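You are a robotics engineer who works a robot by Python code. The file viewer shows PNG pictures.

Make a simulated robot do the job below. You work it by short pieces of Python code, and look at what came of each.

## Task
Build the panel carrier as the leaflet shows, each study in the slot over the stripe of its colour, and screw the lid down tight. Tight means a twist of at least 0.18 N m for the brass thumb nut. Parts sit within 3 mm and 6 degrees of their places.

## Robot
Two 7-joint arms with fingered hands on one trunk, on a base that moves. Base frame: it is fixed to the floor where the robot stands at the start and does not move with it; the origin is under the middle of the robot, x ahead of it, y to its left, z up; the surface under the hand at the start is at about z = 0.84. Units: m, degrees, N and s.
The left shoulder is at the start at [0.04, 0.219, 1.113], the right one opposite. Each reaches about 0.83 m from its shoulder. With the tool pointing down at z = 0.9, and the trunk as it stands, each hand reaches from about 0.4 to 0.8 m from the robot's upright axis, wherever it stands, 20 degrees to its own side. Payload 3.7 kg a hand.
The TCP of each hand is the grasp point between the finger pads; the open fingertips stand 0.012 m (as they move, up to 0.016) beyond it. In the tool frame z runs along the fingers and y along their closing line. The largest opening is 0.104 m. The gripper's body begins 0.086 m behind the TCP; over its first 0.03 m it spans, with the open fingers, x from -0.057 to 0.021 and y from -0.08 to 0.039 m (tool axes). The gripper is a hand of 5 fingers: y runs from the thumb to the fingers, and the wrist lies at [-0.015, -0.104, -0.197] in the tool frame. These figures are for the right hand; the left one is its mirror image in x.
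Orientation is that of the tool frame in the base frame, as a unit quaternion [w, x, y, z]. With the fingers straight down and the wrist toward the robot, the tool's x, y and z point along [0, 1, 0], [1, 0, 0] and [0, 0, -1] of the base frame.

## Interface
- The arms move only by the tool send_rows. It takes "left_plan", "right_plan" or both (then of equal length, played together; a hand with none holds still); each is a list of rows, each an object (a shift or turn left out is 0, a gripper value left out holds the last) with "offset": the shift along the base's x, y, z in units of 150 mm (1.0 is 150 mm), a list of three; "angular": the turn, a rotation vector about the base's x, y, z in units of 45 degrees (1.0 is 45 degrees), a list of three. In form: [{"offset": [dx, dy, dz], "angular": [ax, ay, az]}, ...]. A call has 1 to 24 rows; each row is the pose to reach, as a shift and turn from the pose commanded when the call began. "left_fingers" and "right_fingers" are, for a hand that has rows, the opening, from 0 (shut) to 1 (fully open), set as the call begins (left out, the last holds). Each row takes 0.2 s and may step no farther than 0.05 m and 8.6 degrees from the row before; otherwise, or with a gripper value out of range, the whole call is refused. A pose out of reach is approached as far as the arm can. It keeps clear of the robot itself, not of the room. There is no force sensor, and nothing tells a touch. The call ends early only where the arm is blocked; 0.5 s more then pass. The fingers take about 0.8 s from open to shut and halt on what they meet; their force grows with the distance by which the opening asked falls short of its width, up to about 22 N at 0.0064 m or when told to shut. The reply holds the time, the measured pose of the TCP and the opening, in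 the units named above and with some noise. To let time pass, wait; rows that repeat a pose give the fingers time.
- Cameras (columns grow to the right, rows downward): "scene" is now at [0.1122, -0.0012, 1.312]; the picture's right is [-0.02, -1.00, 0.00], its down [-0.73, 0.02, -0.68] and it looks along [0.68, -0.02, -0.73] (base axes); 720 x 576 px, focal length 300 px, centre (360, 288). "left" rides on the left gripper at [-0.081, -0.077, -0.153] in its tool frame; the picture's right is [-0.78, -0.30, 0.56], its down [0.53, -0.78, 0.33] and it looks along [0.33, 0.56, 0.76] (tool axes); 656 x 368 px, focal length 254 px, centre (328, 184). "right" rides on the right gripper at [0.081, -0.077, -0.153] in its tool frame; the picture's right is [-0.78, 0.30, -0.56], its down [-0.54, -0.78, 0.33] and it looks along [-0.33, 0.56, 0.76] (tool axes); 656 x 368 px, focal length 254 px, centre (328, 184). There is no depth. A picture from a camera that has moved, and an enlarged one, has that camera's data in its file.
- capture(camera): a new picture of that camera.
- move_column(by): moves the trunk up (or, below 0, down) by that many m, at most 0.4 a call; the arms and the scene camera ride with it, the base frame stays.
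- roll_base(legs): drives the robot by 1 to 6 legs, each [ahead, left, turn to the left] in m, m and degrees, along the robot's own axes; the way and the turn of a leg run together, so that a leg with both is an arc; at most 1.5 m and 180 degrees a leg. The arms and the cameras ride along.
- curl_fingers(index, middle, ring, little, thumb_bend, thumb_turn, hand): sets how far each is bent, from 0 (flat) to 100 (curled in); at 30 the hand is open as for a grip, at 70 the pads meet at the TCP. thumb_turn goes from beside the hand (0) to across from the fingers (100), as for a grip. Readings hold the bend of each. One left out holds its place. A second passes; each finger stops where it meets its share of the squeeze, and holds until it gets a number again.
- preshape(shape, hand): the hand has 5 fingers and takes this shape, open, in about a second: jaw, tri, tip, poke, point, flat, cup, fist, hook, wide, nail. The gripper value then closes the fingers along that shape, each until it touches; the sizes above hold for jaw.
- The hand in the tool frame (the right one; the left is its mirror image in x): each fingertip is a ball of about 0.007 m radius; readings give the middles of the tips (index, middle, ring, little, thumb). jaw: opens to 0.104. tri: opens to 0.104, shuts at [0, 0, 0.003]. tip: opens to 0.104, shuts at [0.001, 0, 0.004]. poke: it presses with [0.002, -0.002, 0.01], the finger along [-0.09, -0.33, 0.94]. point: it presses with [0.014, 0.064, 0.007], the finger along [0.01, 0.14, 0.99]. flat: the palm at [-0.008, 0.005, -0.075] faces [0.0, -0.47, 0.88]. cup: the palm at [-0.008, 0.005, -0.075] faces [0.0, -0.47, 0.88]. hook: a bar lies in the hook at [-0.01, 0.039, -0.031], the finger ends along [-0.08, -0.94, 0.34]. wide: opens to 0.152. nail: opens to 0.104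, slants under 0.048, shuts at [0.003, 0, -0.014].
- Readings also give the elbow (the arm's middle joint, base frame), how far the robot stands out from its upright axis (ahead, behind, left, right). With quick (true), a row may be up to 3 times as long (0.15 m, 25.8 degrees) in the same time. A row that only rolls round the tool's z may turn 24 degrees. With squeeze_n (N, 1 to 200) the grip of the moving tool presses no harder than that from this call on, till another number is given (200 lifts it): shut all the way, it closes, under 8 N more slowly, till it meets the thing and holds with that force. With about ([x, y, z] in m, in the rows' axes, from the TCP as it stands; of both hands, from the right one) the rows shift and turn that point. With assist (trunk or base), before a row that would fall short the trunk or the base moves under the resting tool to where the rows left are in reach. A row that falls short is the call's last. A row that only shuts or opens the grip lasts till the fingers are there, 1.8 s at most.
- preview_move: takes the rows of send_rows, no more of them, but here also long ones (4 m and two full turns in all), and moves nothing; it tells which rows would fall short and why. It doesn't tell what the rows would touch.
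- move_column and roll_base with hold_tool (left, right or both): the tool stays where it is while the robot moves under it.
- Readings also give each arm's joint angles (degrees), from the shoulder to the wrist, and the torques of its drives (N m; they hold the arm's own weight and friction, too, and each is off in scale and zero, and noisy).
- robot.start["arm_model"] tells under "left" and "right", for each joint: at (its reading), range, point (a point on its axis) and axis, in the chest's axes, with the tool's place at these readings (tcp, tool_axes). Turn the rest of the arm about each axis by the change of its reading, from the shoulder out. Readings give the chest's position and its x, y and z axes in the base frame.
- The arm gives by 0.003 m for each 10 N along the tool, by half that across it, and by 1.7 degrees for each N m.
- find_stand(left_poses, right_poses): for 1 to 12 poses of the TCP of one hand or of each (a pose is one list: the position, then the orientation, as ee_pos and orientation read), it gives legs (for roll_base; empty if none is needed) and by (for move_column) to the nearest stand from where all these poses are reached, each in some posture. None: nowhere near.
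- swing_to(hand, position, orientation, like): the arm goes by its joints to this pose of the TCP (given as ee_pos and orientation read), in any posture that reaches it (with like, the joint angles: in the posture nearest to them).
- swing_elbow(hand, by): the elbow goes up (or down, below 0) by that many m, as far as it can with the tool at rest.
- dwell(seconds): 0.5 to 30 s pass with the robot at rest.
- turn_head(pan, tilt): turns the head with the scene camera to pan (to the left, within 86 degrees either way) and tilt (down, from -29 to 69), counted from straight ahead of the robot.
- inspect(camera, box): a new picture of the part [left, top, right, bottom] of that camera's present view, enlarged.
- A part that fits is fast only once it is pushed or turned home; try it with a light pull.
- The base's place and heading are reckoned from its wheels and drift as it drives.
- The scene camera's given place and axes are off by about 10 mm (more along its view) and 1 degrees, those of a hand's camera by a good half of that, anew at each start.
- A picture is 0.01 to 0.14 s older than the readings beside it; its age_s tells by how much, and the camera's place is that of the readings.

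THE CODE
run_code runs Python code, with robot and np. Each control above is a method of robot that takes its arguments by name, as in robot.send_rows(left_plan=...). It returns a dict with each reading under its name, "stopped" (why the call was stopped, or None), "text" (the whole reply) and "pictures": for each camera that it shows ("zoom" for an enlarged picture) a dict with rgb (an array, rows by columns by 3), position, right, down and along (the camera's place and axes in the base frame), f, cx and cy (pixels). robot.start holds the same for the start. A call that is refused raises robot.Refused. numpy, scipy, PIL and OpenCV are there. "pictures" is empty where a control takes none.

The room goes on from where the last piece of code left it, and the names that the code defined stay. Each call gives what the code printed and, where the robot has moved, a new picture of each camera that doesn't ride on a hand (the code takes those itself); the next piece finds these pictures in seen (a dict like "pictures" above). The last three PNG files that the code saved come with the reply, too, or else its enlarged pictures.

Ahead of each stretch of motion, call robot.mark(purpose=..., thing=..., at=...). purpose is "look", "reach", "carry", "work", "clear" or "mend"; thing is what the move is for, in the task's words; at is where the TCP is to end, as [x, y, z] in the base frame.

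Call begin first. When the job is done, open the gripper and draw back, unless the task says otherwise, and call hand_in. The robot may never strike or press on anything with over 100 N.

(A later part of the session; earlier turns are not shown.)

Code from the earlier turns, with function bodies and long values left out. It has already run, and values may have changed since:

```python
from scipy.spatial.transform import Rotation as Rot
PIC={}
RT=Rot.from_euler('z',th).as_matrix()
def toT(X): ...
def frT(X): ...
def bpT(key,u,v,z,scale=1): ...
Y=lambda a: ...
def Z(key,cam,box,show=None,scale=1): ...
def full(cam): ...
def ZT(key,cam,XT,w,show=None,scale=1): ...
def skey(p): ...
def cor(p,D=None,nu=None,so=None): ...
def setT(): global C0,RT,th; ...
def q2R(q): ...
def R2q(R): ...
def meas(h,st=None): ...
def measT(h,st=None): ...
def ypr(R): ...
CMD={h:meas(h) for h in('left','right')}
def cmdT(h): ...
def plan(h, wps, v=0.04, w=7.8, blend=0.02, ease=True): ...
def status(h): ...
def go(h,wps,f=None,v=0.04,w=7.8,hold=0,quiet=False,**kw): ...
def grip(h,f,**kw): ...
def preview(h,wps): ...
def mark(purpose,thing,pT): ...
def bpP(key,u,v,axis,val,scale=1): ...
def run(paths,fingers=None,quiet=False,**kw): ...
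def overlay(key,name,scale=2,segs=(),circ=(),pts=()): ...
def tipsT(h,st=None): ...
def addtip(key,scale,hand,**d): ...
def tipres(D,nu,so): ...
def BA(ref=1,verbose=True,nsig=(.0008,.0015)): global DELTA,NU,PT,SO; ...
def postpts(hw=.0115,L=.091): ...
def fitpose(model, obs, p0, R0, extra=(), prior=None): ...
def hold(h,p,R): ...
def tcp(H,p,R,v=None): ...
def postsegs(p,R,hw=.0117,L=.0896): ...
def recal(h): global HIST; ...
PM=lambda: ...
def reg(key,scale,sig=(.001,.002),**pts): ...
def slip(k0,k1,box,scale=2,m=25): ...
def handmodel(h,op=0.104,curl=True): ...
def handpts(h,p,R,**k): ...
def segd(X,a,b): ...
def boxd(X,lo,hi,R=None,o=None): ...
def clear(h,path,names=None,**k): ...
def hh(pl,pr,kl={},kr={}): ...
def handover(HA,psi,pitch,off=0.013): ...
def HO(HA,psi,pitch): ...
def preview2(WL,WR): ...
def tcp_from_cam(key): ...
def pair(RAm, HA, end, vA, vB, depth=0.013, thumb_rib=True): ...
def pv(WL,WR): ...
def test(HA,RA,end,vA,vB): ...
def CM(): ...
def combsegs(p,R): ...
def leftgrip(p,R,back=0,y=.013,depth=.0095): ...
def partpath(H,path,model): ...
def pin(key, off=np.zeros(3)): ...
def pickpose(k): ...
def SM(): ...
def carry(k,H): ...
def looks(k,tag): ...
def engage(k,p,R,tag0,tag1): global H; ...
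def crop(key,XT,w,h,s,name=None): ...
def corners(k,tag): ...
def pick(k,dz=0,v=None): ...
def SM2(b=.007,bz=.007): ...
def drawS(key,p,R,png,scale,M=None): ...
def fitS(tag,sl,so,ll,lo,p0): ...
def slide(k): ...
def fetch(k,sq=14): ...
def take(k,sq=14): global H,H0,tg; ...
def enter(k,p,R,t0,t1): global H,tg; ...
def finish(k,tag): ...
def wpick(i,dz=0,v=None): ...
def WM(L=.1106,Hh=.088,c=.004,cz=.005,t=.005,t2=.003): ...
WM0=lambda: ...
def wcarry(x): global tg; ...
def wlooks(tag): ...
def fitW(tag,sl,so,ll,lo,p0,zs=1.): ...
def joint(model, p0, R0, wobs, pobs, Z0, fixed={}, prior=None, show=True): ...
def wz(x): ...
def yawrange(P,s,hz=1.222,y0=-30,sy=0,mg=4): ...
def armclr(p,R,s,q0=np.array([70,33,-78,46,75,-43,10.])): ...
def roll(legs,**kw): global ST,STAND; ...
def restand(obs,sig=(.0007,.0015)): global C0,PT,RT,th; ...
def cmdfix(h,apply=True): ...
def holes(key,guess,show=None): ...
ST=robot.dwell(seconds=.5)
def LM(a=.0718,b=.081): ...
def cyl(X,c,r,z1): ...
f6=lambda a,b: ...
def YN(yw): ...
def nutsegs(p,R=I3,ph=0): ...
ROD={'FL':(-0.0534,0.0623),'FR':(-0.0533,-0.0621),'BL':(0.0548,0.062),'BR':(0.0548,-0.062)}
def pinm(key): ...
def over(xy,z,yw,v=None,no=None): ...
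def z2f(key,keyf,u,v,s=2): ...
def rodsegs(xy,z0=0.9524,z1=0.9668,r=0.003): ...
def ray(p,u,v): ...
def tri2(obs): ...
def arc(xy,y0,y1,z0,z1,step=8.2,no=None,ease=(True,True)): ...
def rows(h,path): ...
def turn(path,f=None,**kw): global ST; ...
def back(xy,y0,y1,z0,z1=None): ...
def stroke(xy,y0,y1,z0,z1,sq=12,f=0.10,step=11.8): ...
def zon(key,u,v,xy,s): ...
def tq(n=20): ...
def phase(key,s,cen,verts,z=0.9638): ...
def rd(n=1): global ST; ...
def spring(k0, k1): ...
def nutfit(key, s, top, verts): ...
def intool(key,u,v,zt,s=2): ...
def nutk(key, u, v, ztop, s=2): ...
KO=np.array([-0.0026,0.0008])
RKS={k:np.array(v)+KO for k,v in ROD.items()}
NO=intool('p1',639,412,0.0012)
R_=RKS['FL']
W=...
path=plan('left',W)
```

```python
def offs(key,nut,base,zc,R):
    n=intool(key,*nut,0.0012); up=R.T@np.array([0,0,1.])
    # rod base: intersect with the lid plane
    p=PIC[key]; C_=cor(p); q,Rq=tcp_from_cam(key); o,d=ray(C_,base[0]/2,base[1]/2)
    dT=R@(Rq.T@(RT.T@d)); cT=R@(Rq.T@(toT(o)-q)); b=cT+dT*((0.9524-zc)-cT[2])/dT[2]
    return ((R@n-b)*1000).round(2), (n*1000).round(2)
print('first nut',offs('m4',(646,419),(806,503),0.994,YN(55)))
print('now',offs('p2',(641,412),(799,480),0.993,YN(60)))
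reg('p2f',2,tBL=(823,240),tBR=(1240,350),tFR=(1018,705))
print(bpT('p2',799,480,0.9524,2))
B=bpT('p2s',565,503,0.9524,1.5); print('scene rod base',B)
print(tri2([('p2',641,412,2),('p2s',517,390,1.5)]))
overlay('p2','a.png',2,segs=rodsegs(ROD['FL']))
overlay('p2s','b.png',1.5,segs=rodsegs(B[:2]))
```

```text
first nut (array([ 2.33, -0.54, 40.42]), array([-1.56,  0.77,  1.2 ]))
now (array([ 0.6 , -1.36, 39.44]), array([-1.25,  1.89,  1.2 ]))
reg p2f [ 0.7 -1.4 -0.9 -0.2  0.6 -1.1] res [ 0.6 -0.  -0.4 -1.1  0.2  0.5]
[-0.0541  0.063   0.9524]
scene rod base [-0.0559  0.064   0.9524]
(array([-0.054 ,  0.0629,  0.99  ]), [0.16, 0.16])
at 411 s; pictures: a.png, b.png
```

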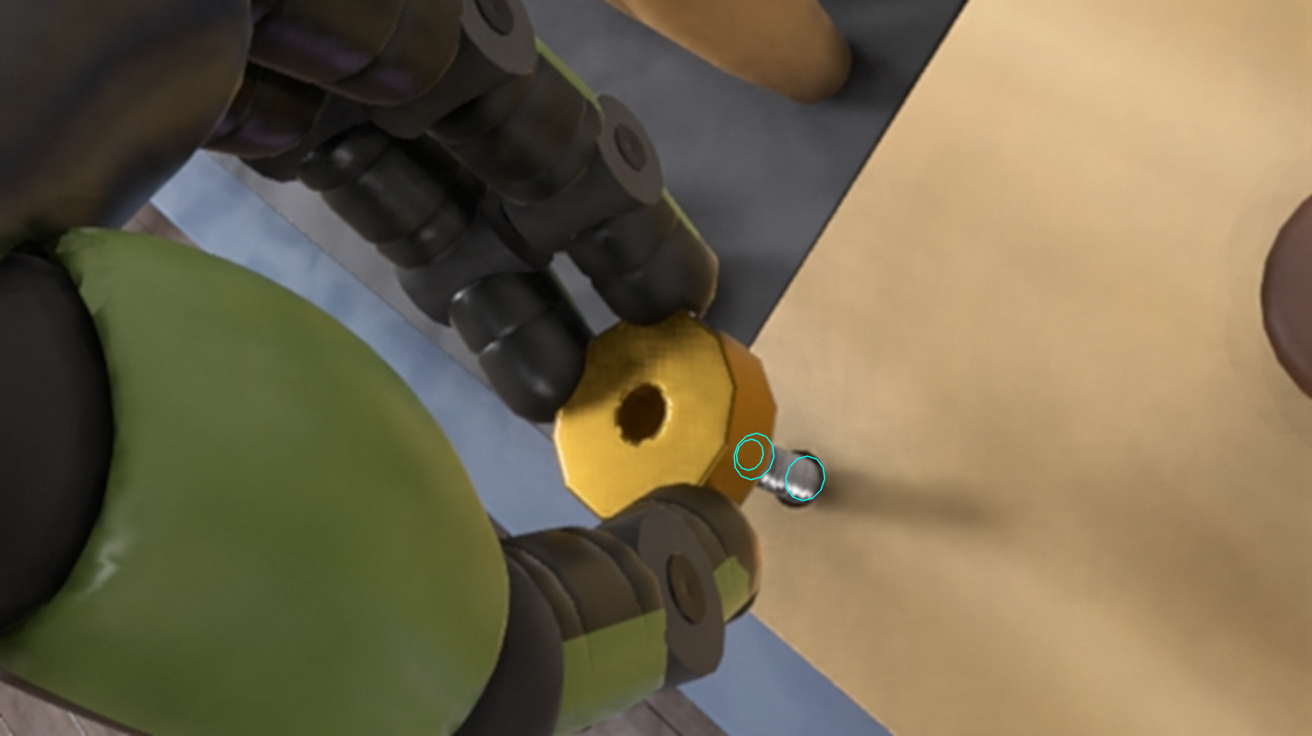

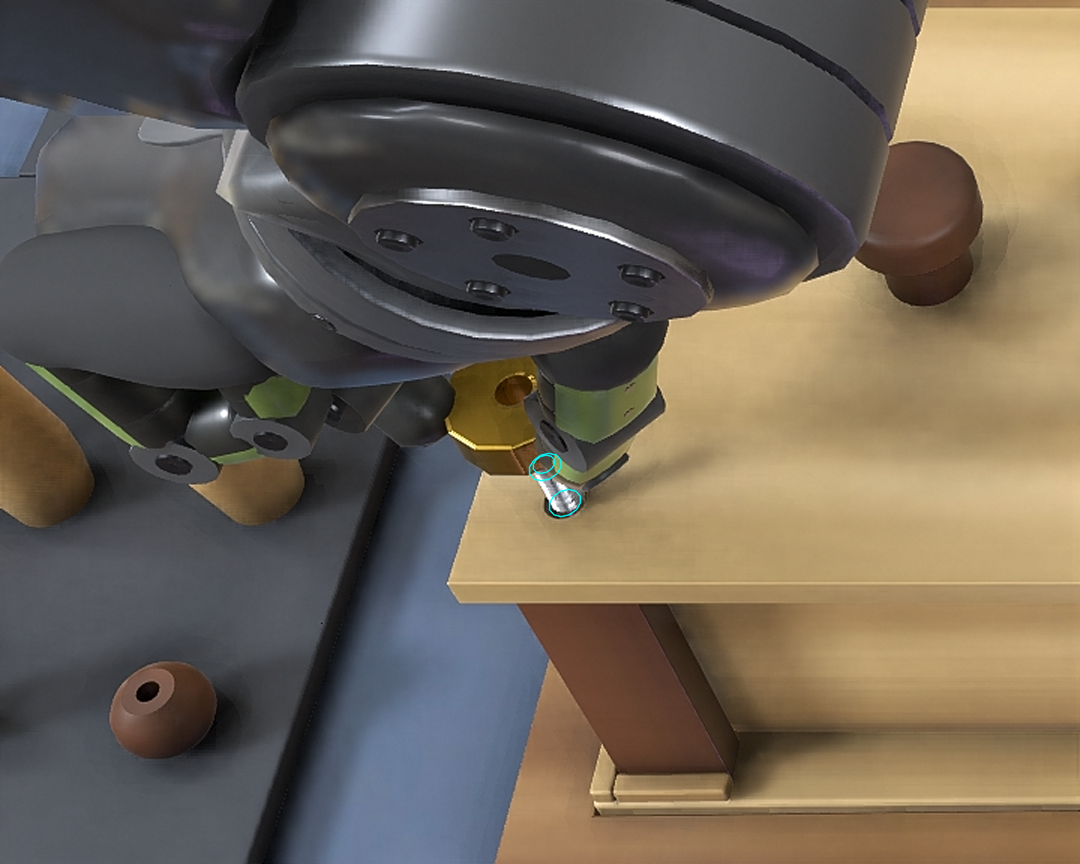

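```python
for zt in(0.9915,0.992,0.9925): print(zt,((bpT('p2s',517,390,zt,1.5)-bpT('p2s',566,503,0.9524,1.5))*1000).round(2))
print('first nut',((bpT('m4s',535,370,0.9929,1.5)-bpT('m4s',547,498,0.9524,1.5))*1000).round(2))
```

```text
0.9915 [ 0.83 -1.72 39.1 ]
0.992 [ 0.51 -1.95 39.6 ]
0.9925 [ 0.19 -2.18 40.1 ]
first nut [ 2.03 -1.09 40.5 ]
at 411 s; pictures: none, as the robot has not moved
```

```python
RK=R_+np.array([-0.0007,0.0015]); 
go('left',[over(RK,0.984,60,0.008),over(RK,0.9735,60,0.004)])
print(ST['left_joint torques'])
Z('p3','left',[230,160,430,272],'a.png',2)
```

```text
left T [-0.0579  0.0632  0.9751] ypr [60.1 -1.3 -0.1] err mm [ 0.7 -0.1  1.6] deg [ 0.03 -0.1   0.11] open 0.0188 q [105.1, 32.3, -118.2, 127.4, 71.1, -100.9, 154.5] t 411.8
[10.75, 0.62, 4.07, -0.38, -0.34, -1.18, 0.1]
at 412 s; pictures: scene, a.png
```

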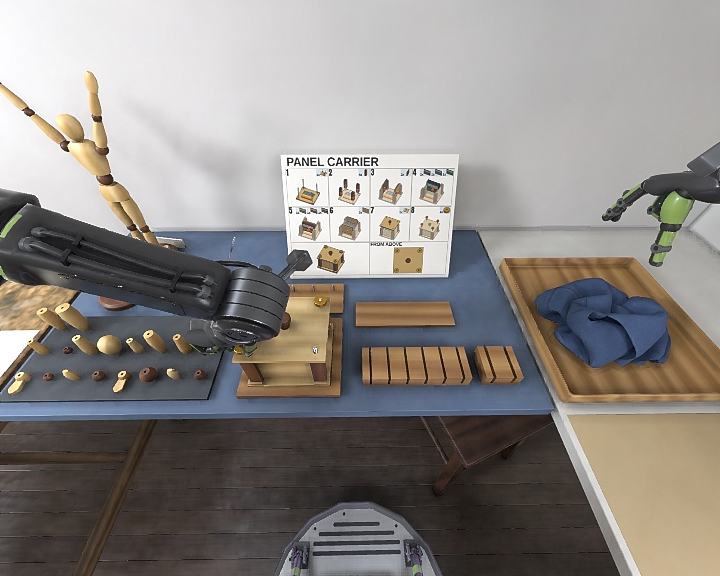

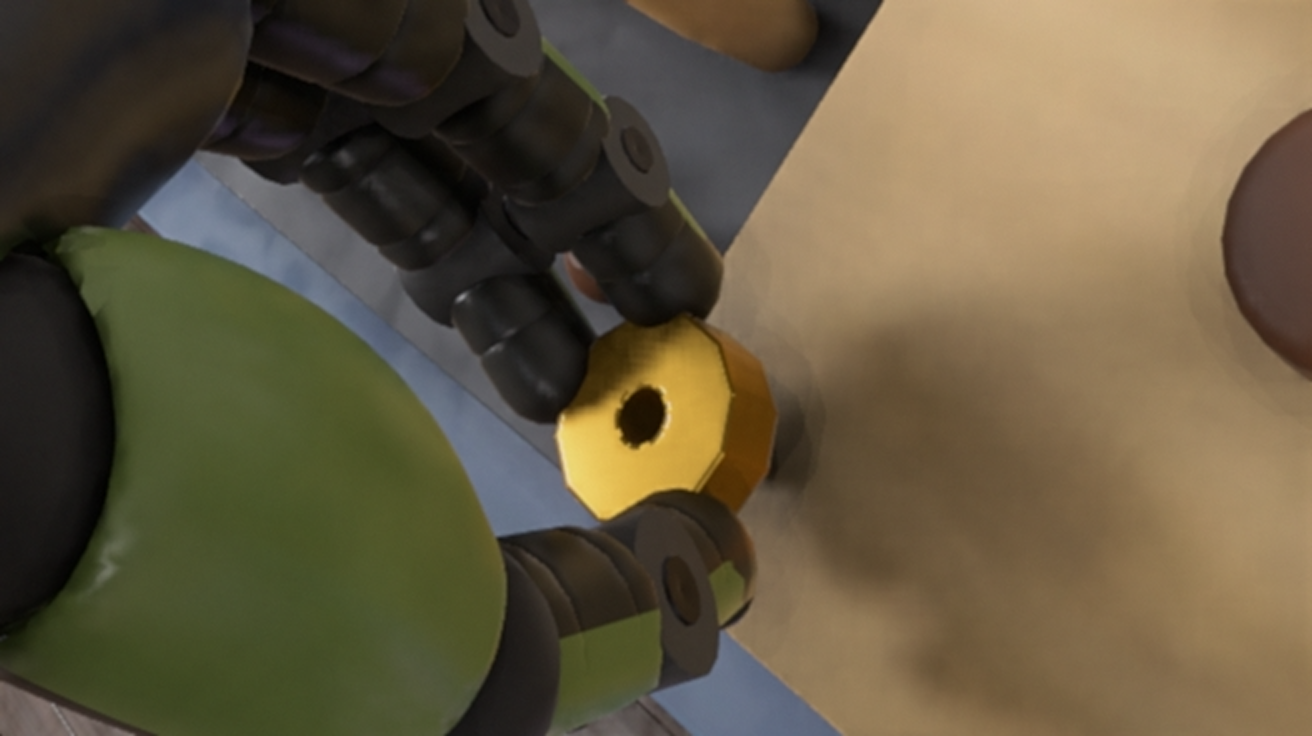

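```python
print(PIC['p2']['st']['left_joint torques'])
Z('p3z','left',[295,200,365,245],'a.png',2)
Z('p3f','left',[0,0,656,368],'b.png',2)
ZT('p3s','scene',(-0.0534,0.0623,0.965),60,'c.png',1.5)
```

```text
[10.24, 0.28, 4.4, -0.63, -0.37, -1.06, 0.06]
at 412 s; pictures: a.png, b.png, c.png
```

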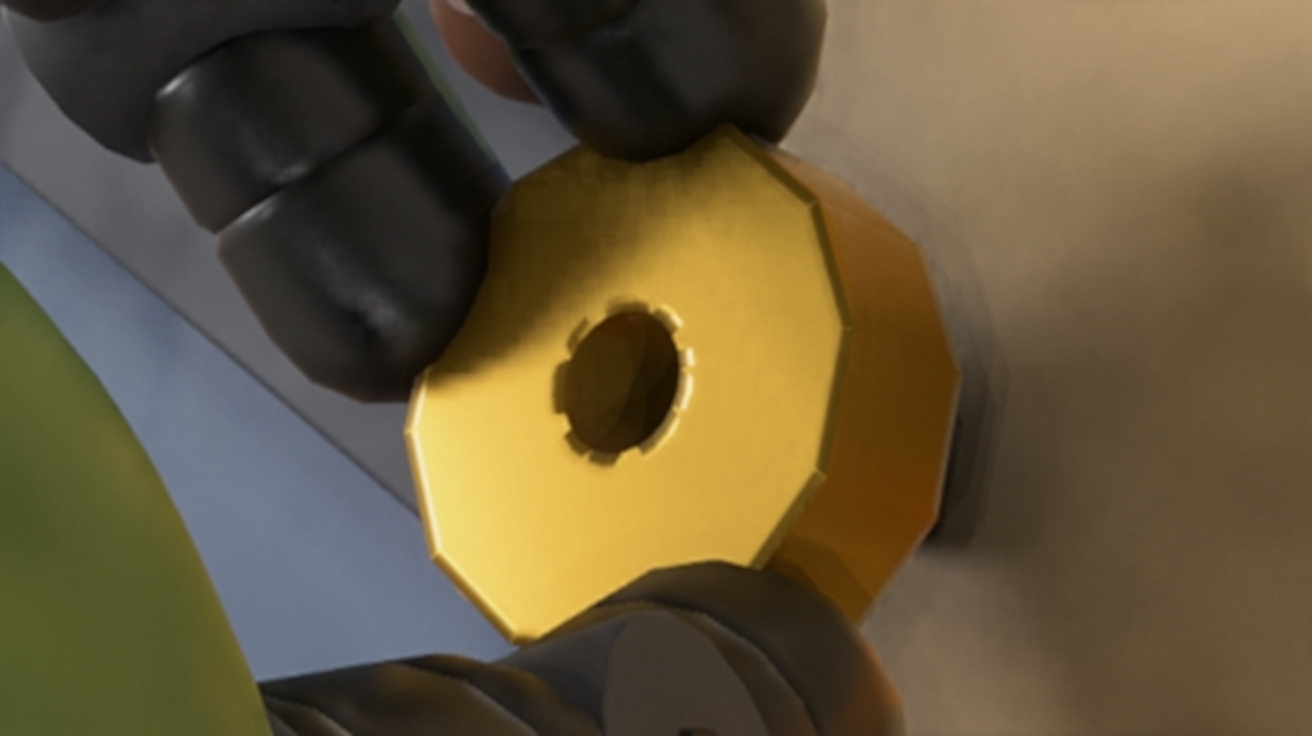

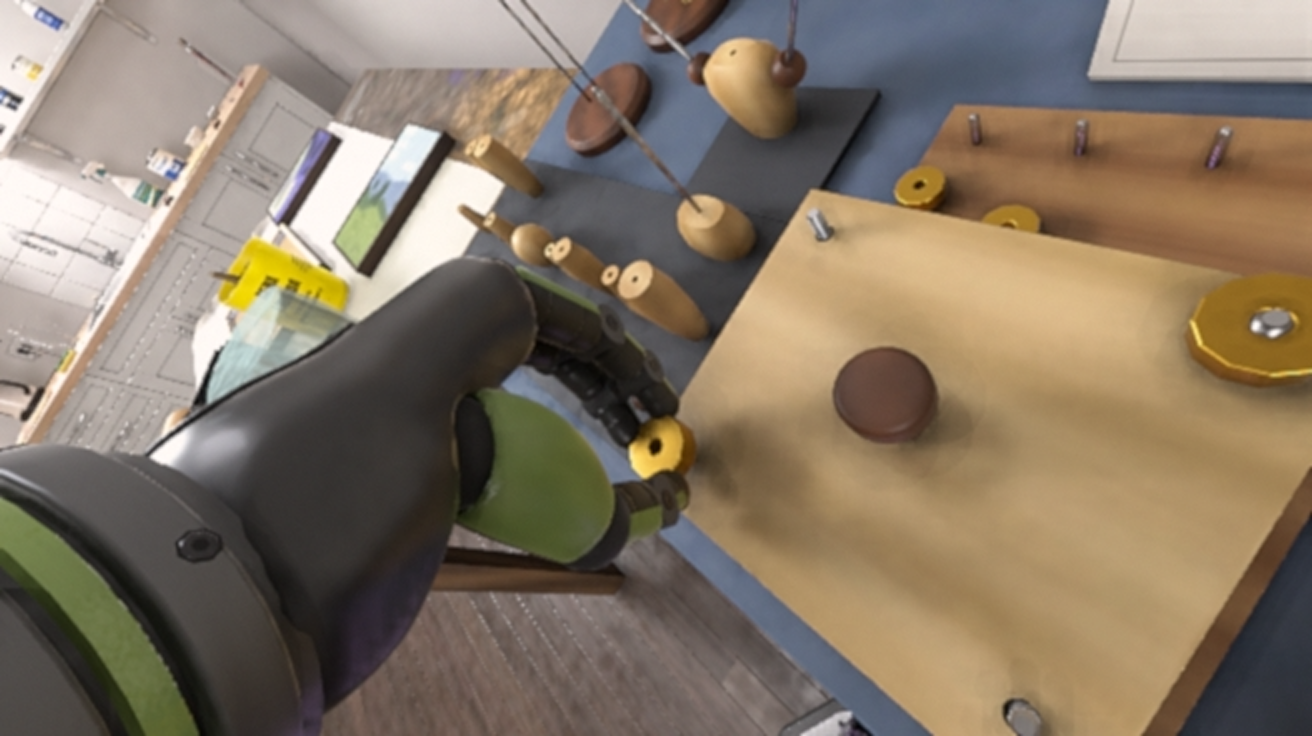

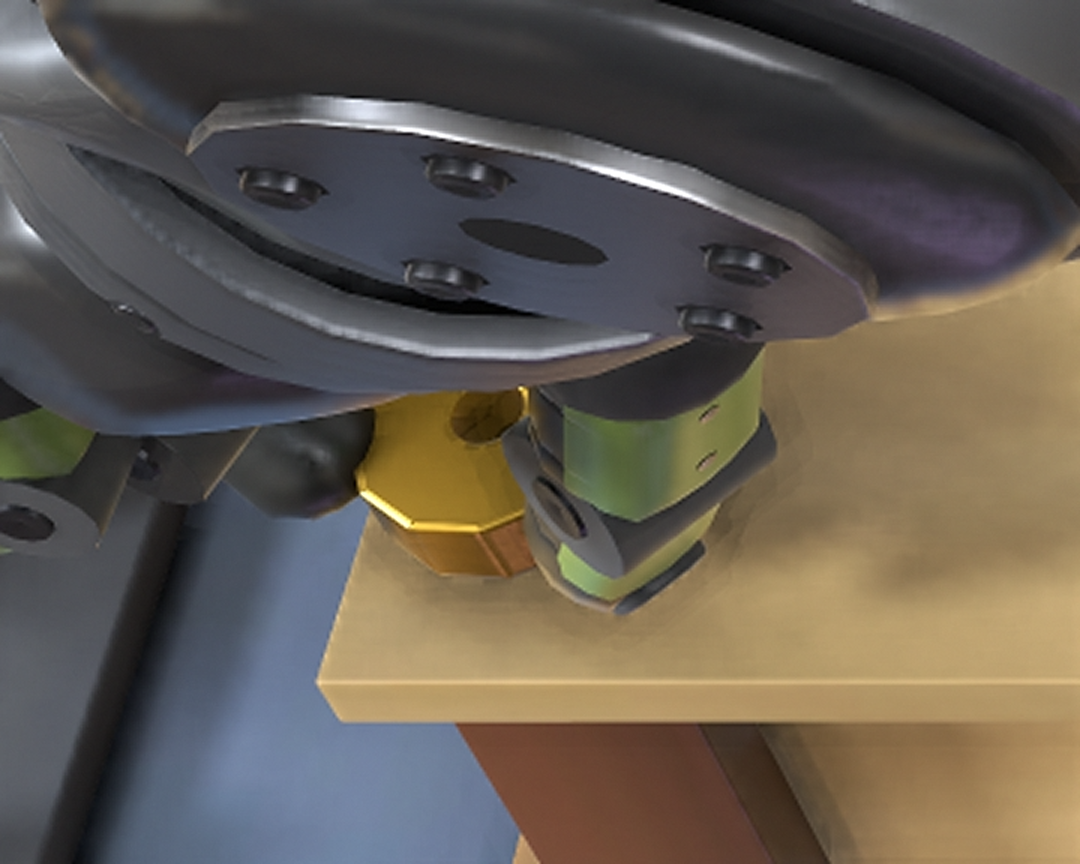

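```python
reg('p2f',2,sig=(.003,.002),tBL=(823,240),tBR=(1240,350),tFR=(1018,705))
reg('p3f',2,sig=(.003,.002),tBL=(813,214),tBR=(1277,320),tFR=(1027,722))
a=tcp_from_cam('p2f')[0]; b=tcp_from_cam('p3f')[0]; print(a,b,(b-a)*1000)
```

```text
reg p2f [ 0.7 -1.6 -1.1 -0.7  0.  -0.7] res [ 0.7  0.1 -0.5 -0.9  0.1  0.6]
reg p3f [ 0.4 -0.2 -1.3 -1.3 -0.  -1. ] res [ 0.5  0.3 -0.4 -1.2  0.2  0.5]
[-0.0556  0.0601  0.9939] [-0.056   0.0622  0.9755] [ -0.4246   2.0832 -18.4052]
at 412 s; pictures: none, as the robot has not moved
```

```python
RK=RK+np.array([0.0,-0.0004])
go('left',[over(RK,0.9658,60,0.002)])
print(ST['left_joint torques'])
Z('p4z','left',[295,200,365,245],'a.png',2)
```

```text
left T [-0.0587  0.063   0.9687] ypr [60.2 -1.5 -0.3] err mm [-0.1  0.1  2.9] deg [ 0.16 -0.4   0.22] open 0.0179 q [104.3, 32.0, -118.6, 127.1, 70.2, -100.8, 155.1] t 413.0
[8.02, 0.28, 2.89, 0.59, 0.32, -0.24, -0.02]
at 413 s; pictures: scene, a.png
```

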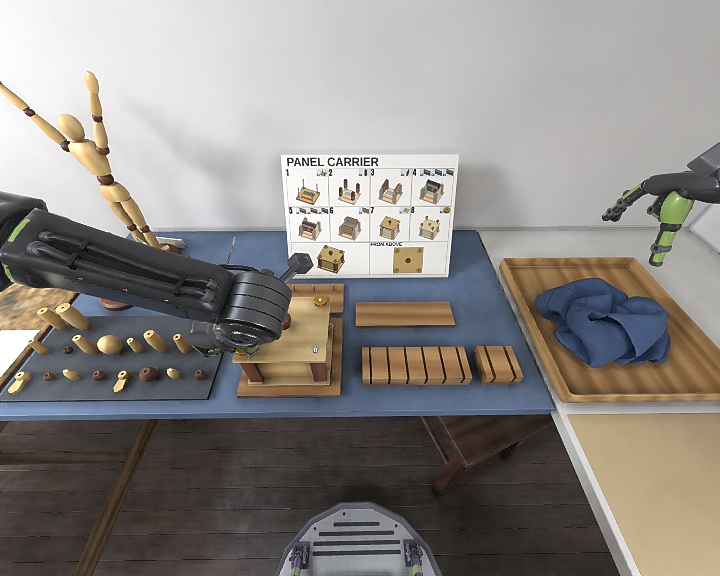

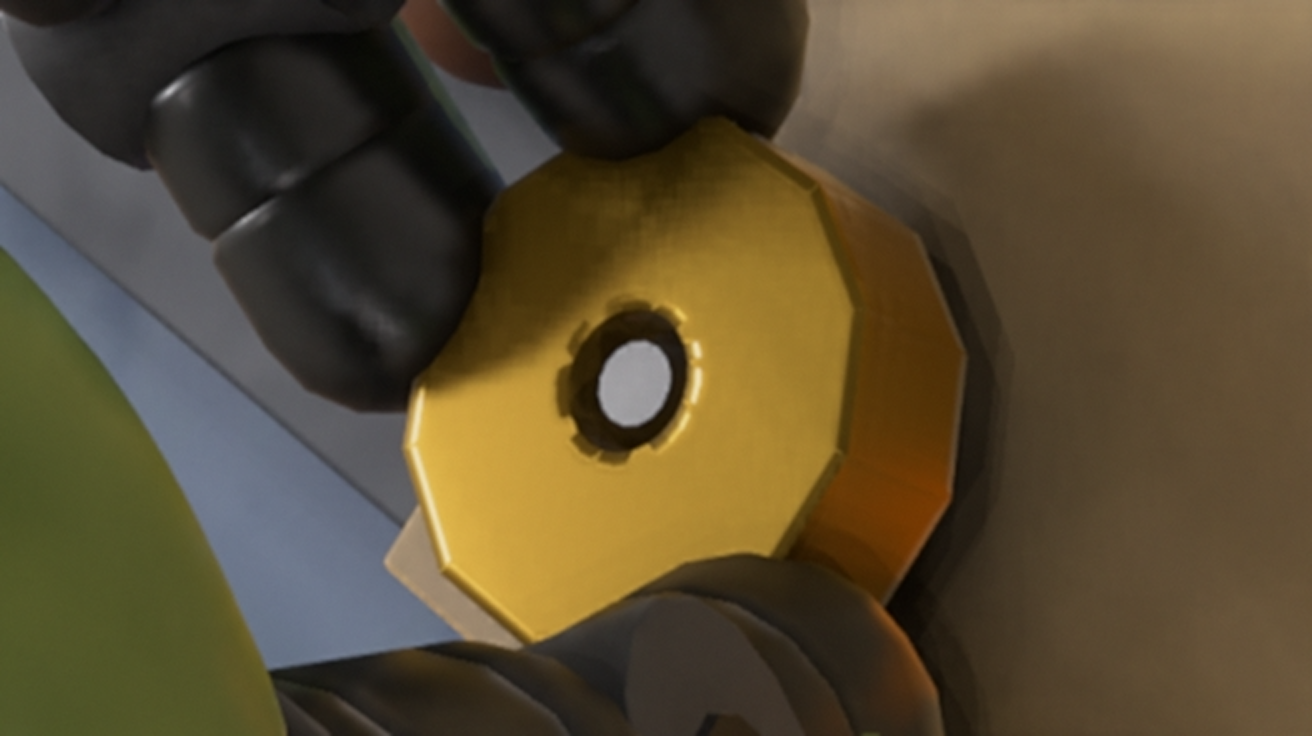

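```python
print(nutfit('p4z',2,(635,384),[(725,117),(817,186),(856,308),(843,453),(444,572),(409,445)]))
mark('work','brass thumb nut',(RK[0],RK[1],0.9648))
turn(arc(RK,60,-70,0.9660,0.9664,step=8.4,ease=(True,True)))
print(ST['left_joint torques'],ST['left_elbow'])
Z('p5z','left',[295,200,365,245],'a.png',2)
print(pv([over(RK,0.966,a) for a in range(-80,-201,-10)],None))
```

```text
out -0.66 mm phase 15.0 R 12.81 rms 0.14
left T [-0.0567  0.0651  0.9684] ypr [-69.8  -1.6  -0.3] err mm [-0.3 -1.3  2. ] deg [-0.47  0.12  0.22] open 0.0192 q [104.2, 67.8, -119.3, 119.5, 106.1, -38.0, -30.3] t 416.8
[6.82, 0.14, 4.18, 0.68, 0.11, 0.25, 0.02] [0.1379, 0.529, 1.2487]
every row is in reach
at 417 s; pictures: scene, a.png
```

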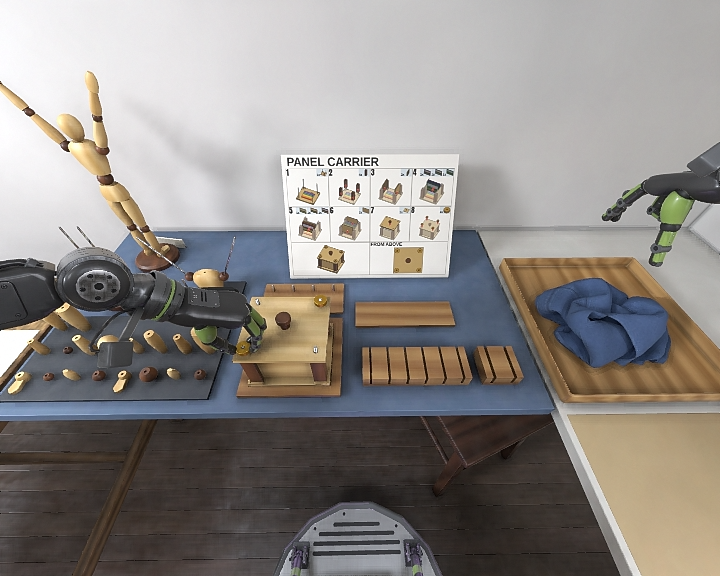

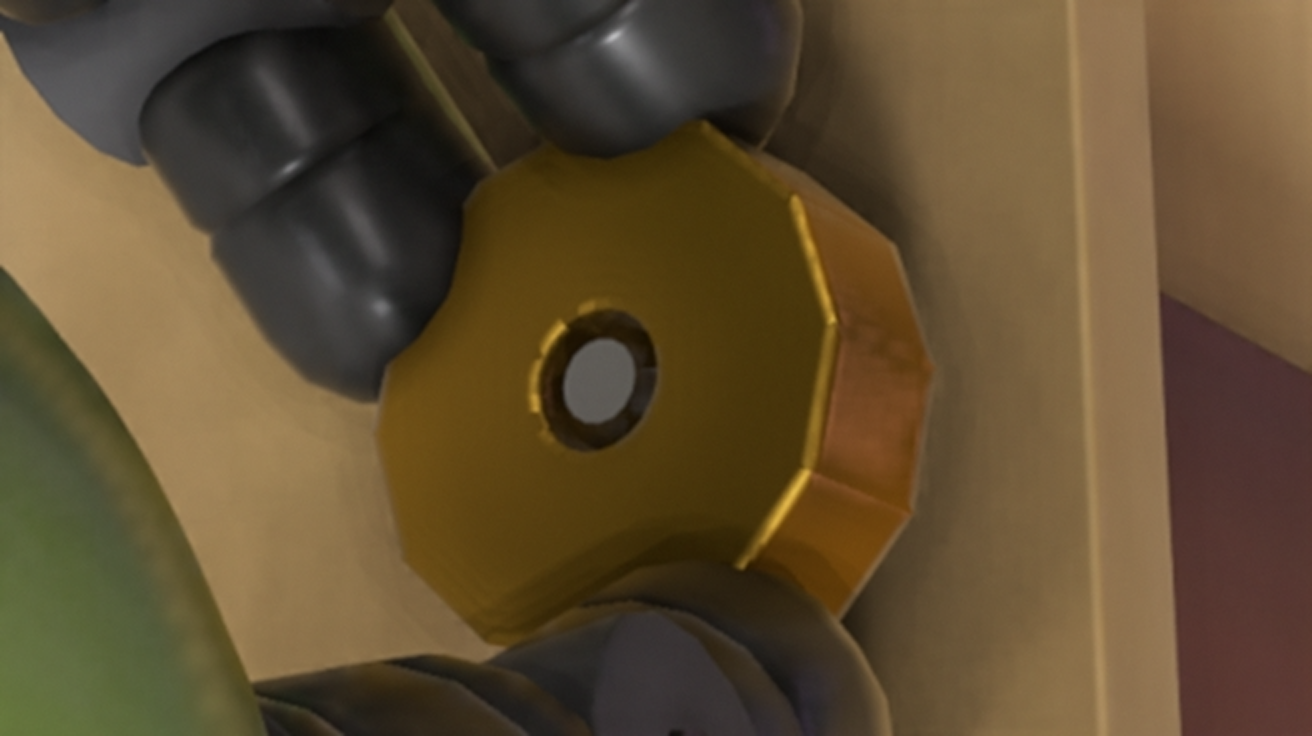

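```python
def lag():
    p,R=measT('left'); c,Rc=cmdT('left'); return np.degrees(Rot.from_matrix(R@Rc.T).as_rotvec())[2], (p-c)*1000
def okstroke():
    l,e=lag(); ok=l<0.62 and np.hypot(e[0],e[1])<3.2 and ST['left_opening']>0.0145
    if not ok: print('CHECK',l,e,ST['left_opening'])
    return ok
turn(arc(RK,-70,-200,0.9664,0.9664,step=8.4))
print(ST['left_joint torques'],ST['left_elbow'])
Z('p6z','left',[295,200,365,245],'a.png',2)
NO=np.array([-0.0012,0.0014,0.0012])
if okstroke():
    back(RK,-200,60,0.9664,0.9665)
    Z('p7o','left',[230,160,430,272],'c.png',2)
    stroke(RK,60,-200,0.9665,0.9658,step=12)
    Z('p7z','left',[295,200,365,245],'b.png',2)
    okstroke()
```

```text
left T [-0.0557  0.0612  0.967 ] ypr [160.   -1.6  -0.1] err mm [-0.6 -1.3  0.6] deg [0.24 0.37 0.02] open 0.0196 q [94.7, 31.1, -108.6, 90.1, 117.3, -104.7, -142.5] t 420.7
[10.75, 1.31, 3.56, -0.87, -0.13, -0.97, 0.05] [0.3149, 0.4347, 1.2439]
left T [-0.0592  0.0626  0.9672] ypr [59.9 -1.5 -0.2] err mm [-0.7 -0.9  0.7] deg [ 0.2  -0.29 -0.12] open 0.0404 q [95.7, 35.0, -109.9, 127.3, 65.5, -108.1, 152.0] t 425.4
left T [-0.0564  0.0608  0.9663] ypr [160.5  -1.    0.4] err mm [-0.6 -1.8  0.5] deg [-0.47 -0.    0.51] open 0.0186 q [96.6, 31.2, -110.7, 90.8, 119.0, -103.0, -143.0] t 431.1
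  torque [12.52, 1.59, 4.42, -1.51, -0.79, -1.6, 0.18]
at 431 s; pictures: scene, a.png, c.png, b.png
```

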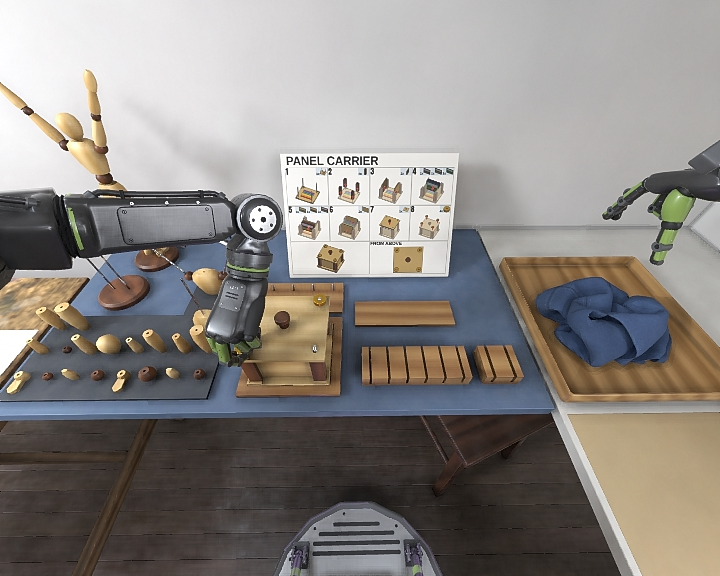

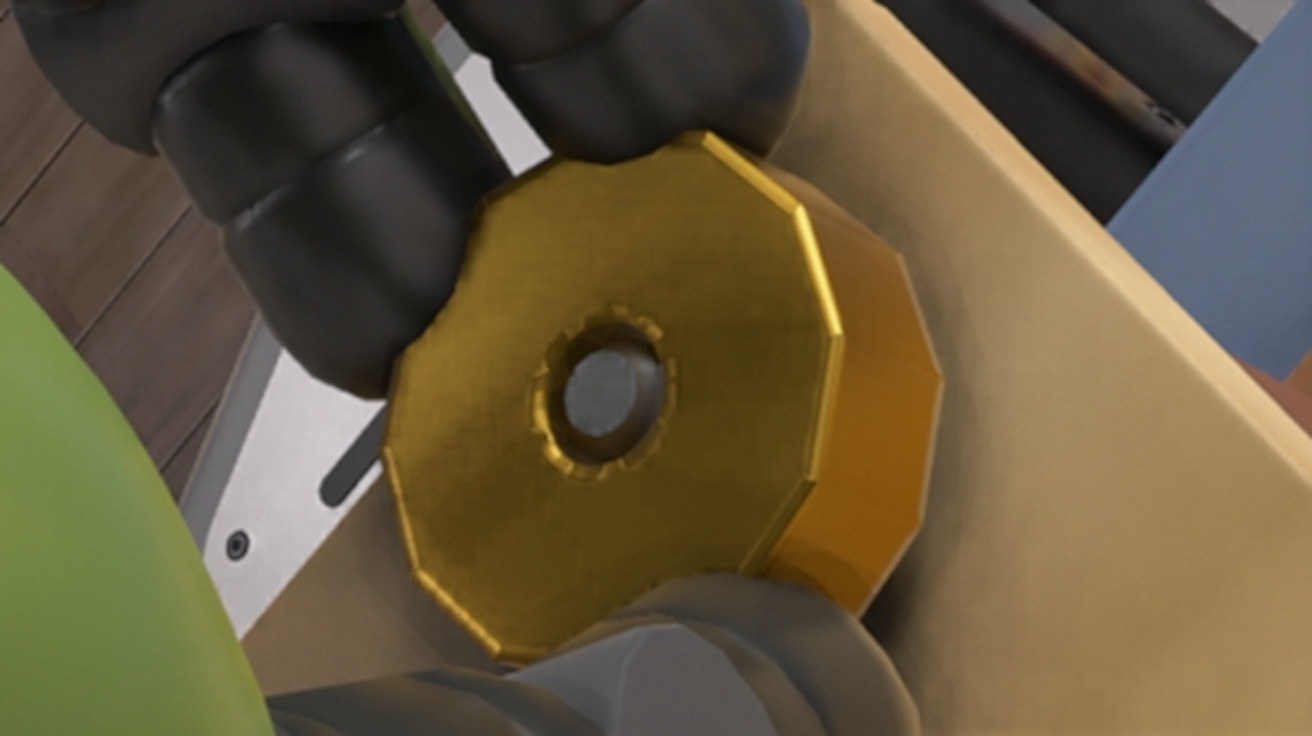

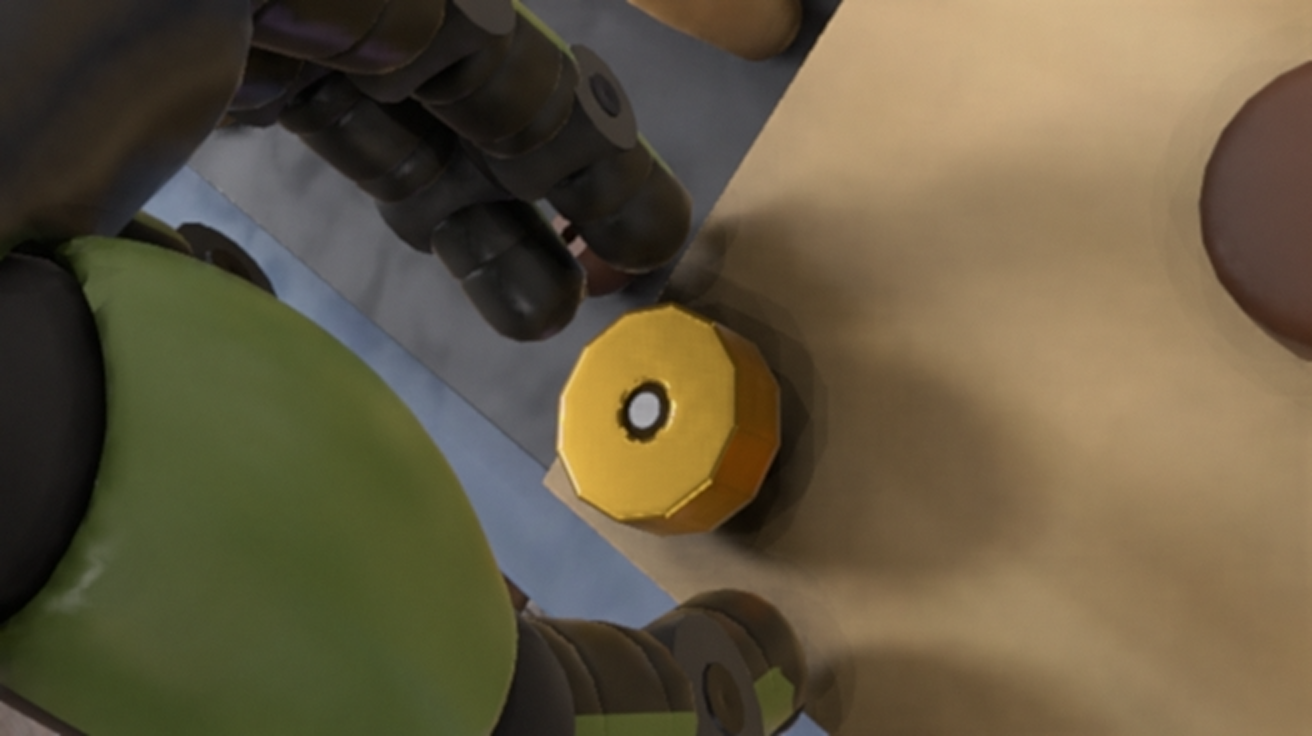

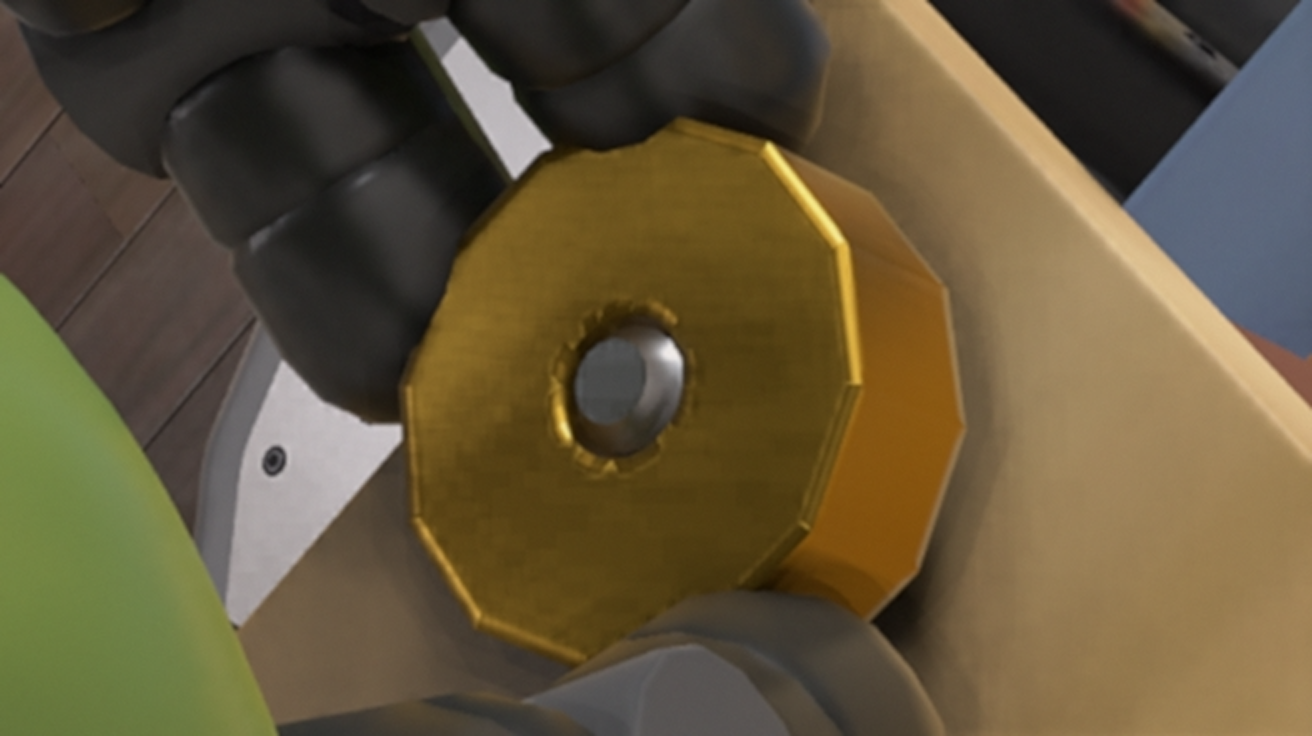

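```python
print(nutfit('p6z',2,(601,393),[(708,134),(803,208),(840,335),(814,481),(497,656),(416,572),(386,452)]))
print(nutfit('p7z',2,(610,380),[(678,120),(770,144),(843,246),(858,385),(808,527),(478,622),(417,519),(404,387)]))
print(RK); RK=np.array([-0.0564,0.0635])
back(RK,-200,60,0.9658,0.9659)
stroke(RK,60,-200,0.9659,0.9652,step=12)
Z('p8z','left',[295,200,365,245],'b.png',2)
okstroke()
```

```text
out 0.29 mm phase 22.1 R 12.82 rms 0.10
out 1.25 mm phase 9.7 R 12.89 rms 0.27
[-0.0567  0.0642]
left T [-0.0583  0.0614  0.965 ] ypr [60.1 -1.4 -0.3] err mm [-0.1 -1.4 -0.9] deg [ 0.05 -0.36  0.11] open 0.0402 q [97.0, 34.7, -110.7, 127.1, 66.5, -107.3, 152.3] t 435.5
left T [-0.0553  0.0618  0.9645] ypr [159.9  -1.5  -0. ] err mm [ 0.2 -0.  -0.7] deg [ 0.13  0.31 -0.14] open 0.0153 q [95.4, 30.7, -110.0, 90.1, 117.9, -103.8, -143.0] t 441.4
  torque [12.36, 1.33, 4.32, -0.9, -0.27, -1.13, 0.13]
at 441 s; pictures: scene, b.png
```

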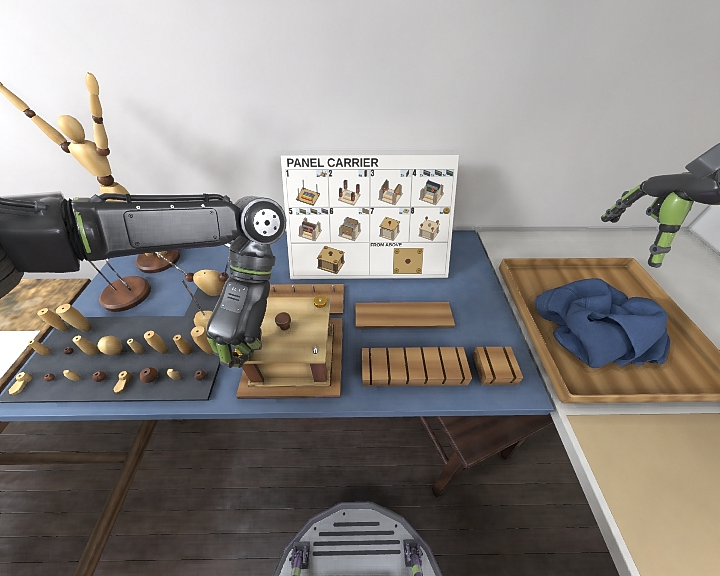

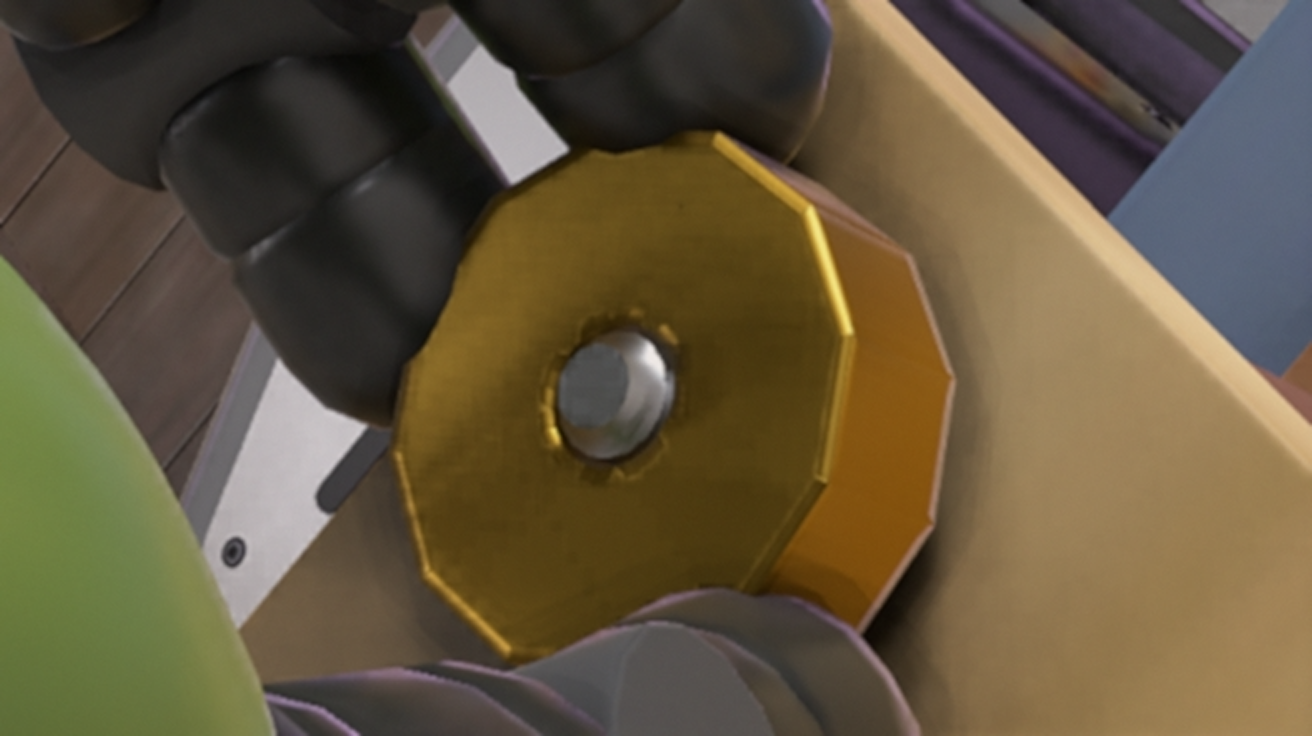

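```python
s_=nutfit('p8z',2,(594,387),[(718,134),(811,208),(851,335),(824,482),(507,656),(425,574),(397,454)]); print(s_)
if float(s_.split()[1])<1.95:
    back(RK,-200,60,0.9652,0.9654)
    stroke(RK,60,-200,0.9654,0.9650,step=12)
    Z('p9z','left',[295,200,365,245],'b.png',2)
    okstroke()
```

```text
out 1.65 mm phase 22.1 R 12.83 rms 0.11
left T [-0.0594  0.0645  0.9646] ypr [59.9 -1.6 -0.4] err mm [-1.2  1.7 -0.8] deg [ 0.11 -0.5  -0.12] open 0.0411 q [97.4, 34.6, -111.3, 127.5, 66.5, -107.1, 152.7] t 446.1
left T [-0.0563  0.0586  0.9651] ypr [160.3  -1.1   0. ] err mm [-0.8 -3.3  0.1] deg [-0.06 -0.05  0.34] open 0.0145 q [96.1, 30.8, -110.1, 90.5, 118.6, -103.4, -142.5] t 451.4
  torque [13.44, 1.85, 4.3, -1.76, -1.5, -1.44, 0.26]
CHECK 0.3423645760373458 [-0.791  -3.2977  0.1   ] 0.0145
at 451 s; pictures: scene, b.png
```

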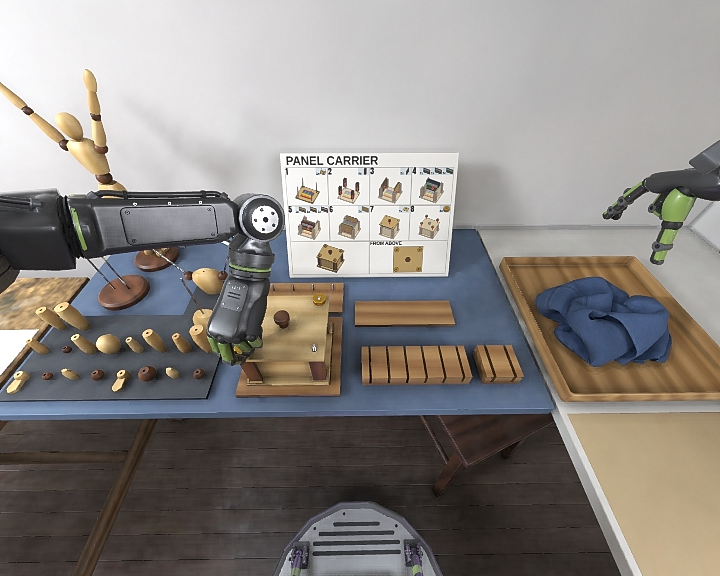

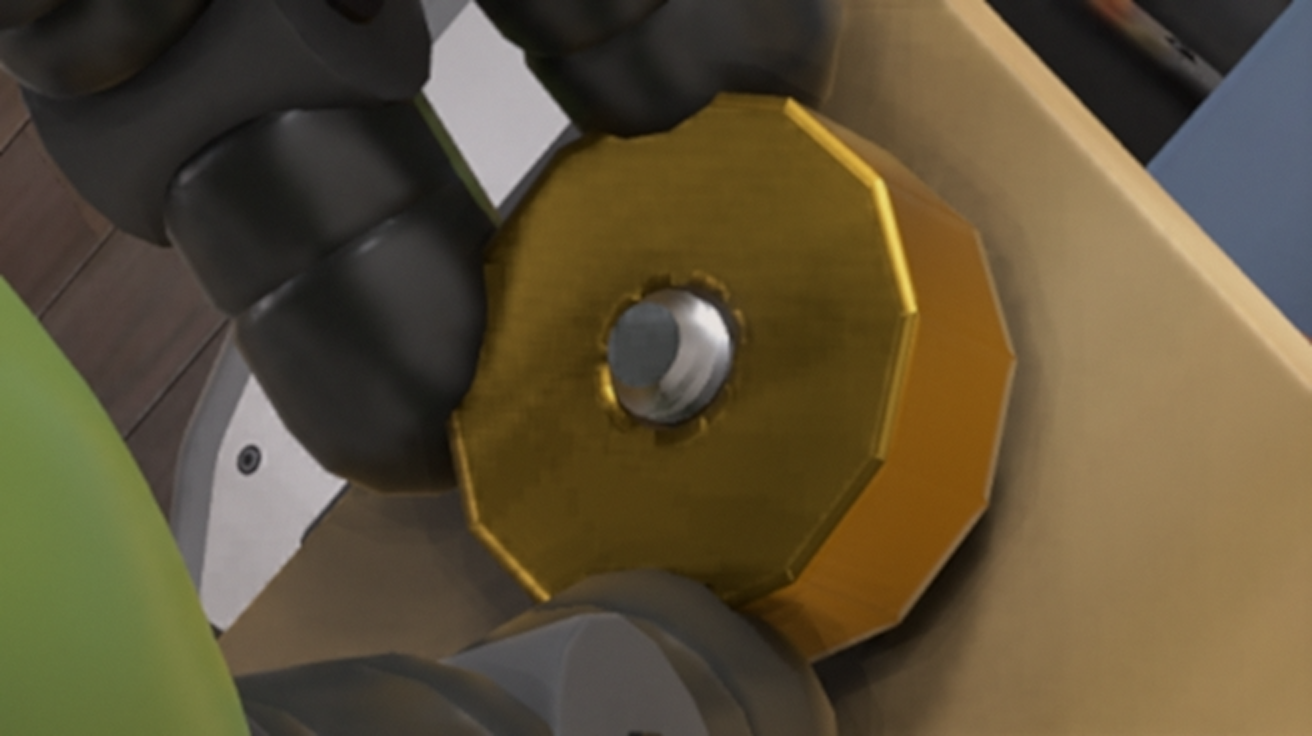

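```python
print(nutfit('p9z',2,(643,345),[(790,100),(881,181),(915,313),(880,459),(792,581),(474,527),(454,418)]))
NO=np.array([-0.0004,0.0012,0.0012])
back(RK,-200,-20,0.9652,0.9652)
print(ST['left_joint torques'])
Z('p10z','left',[295,200,365,245],'a.png',2)
ZT('p10s','scene',(-0.0534,0.0623,0.965),60,'c.png',1.5)
```

```text
out 2.61 mm phase 19.6 R 12.90 rms 0.27
left T [-0.0576  0.0642  0.9642] ypr [-20.   -1.5  -0.1] err mm [-0.2 -0.1 -1. ] deg [-0.19 -0.21  0.02] open 0.0411 q [92.0, 68.2, -107.6, 137.4, 43.9, -57.2, 64.0] t 455.8
[7.57, 0.79, 4.84, 0.61, -0.75, 0.3, 0.12]
at 456 s; pictures: scene, a.png, c.png
```

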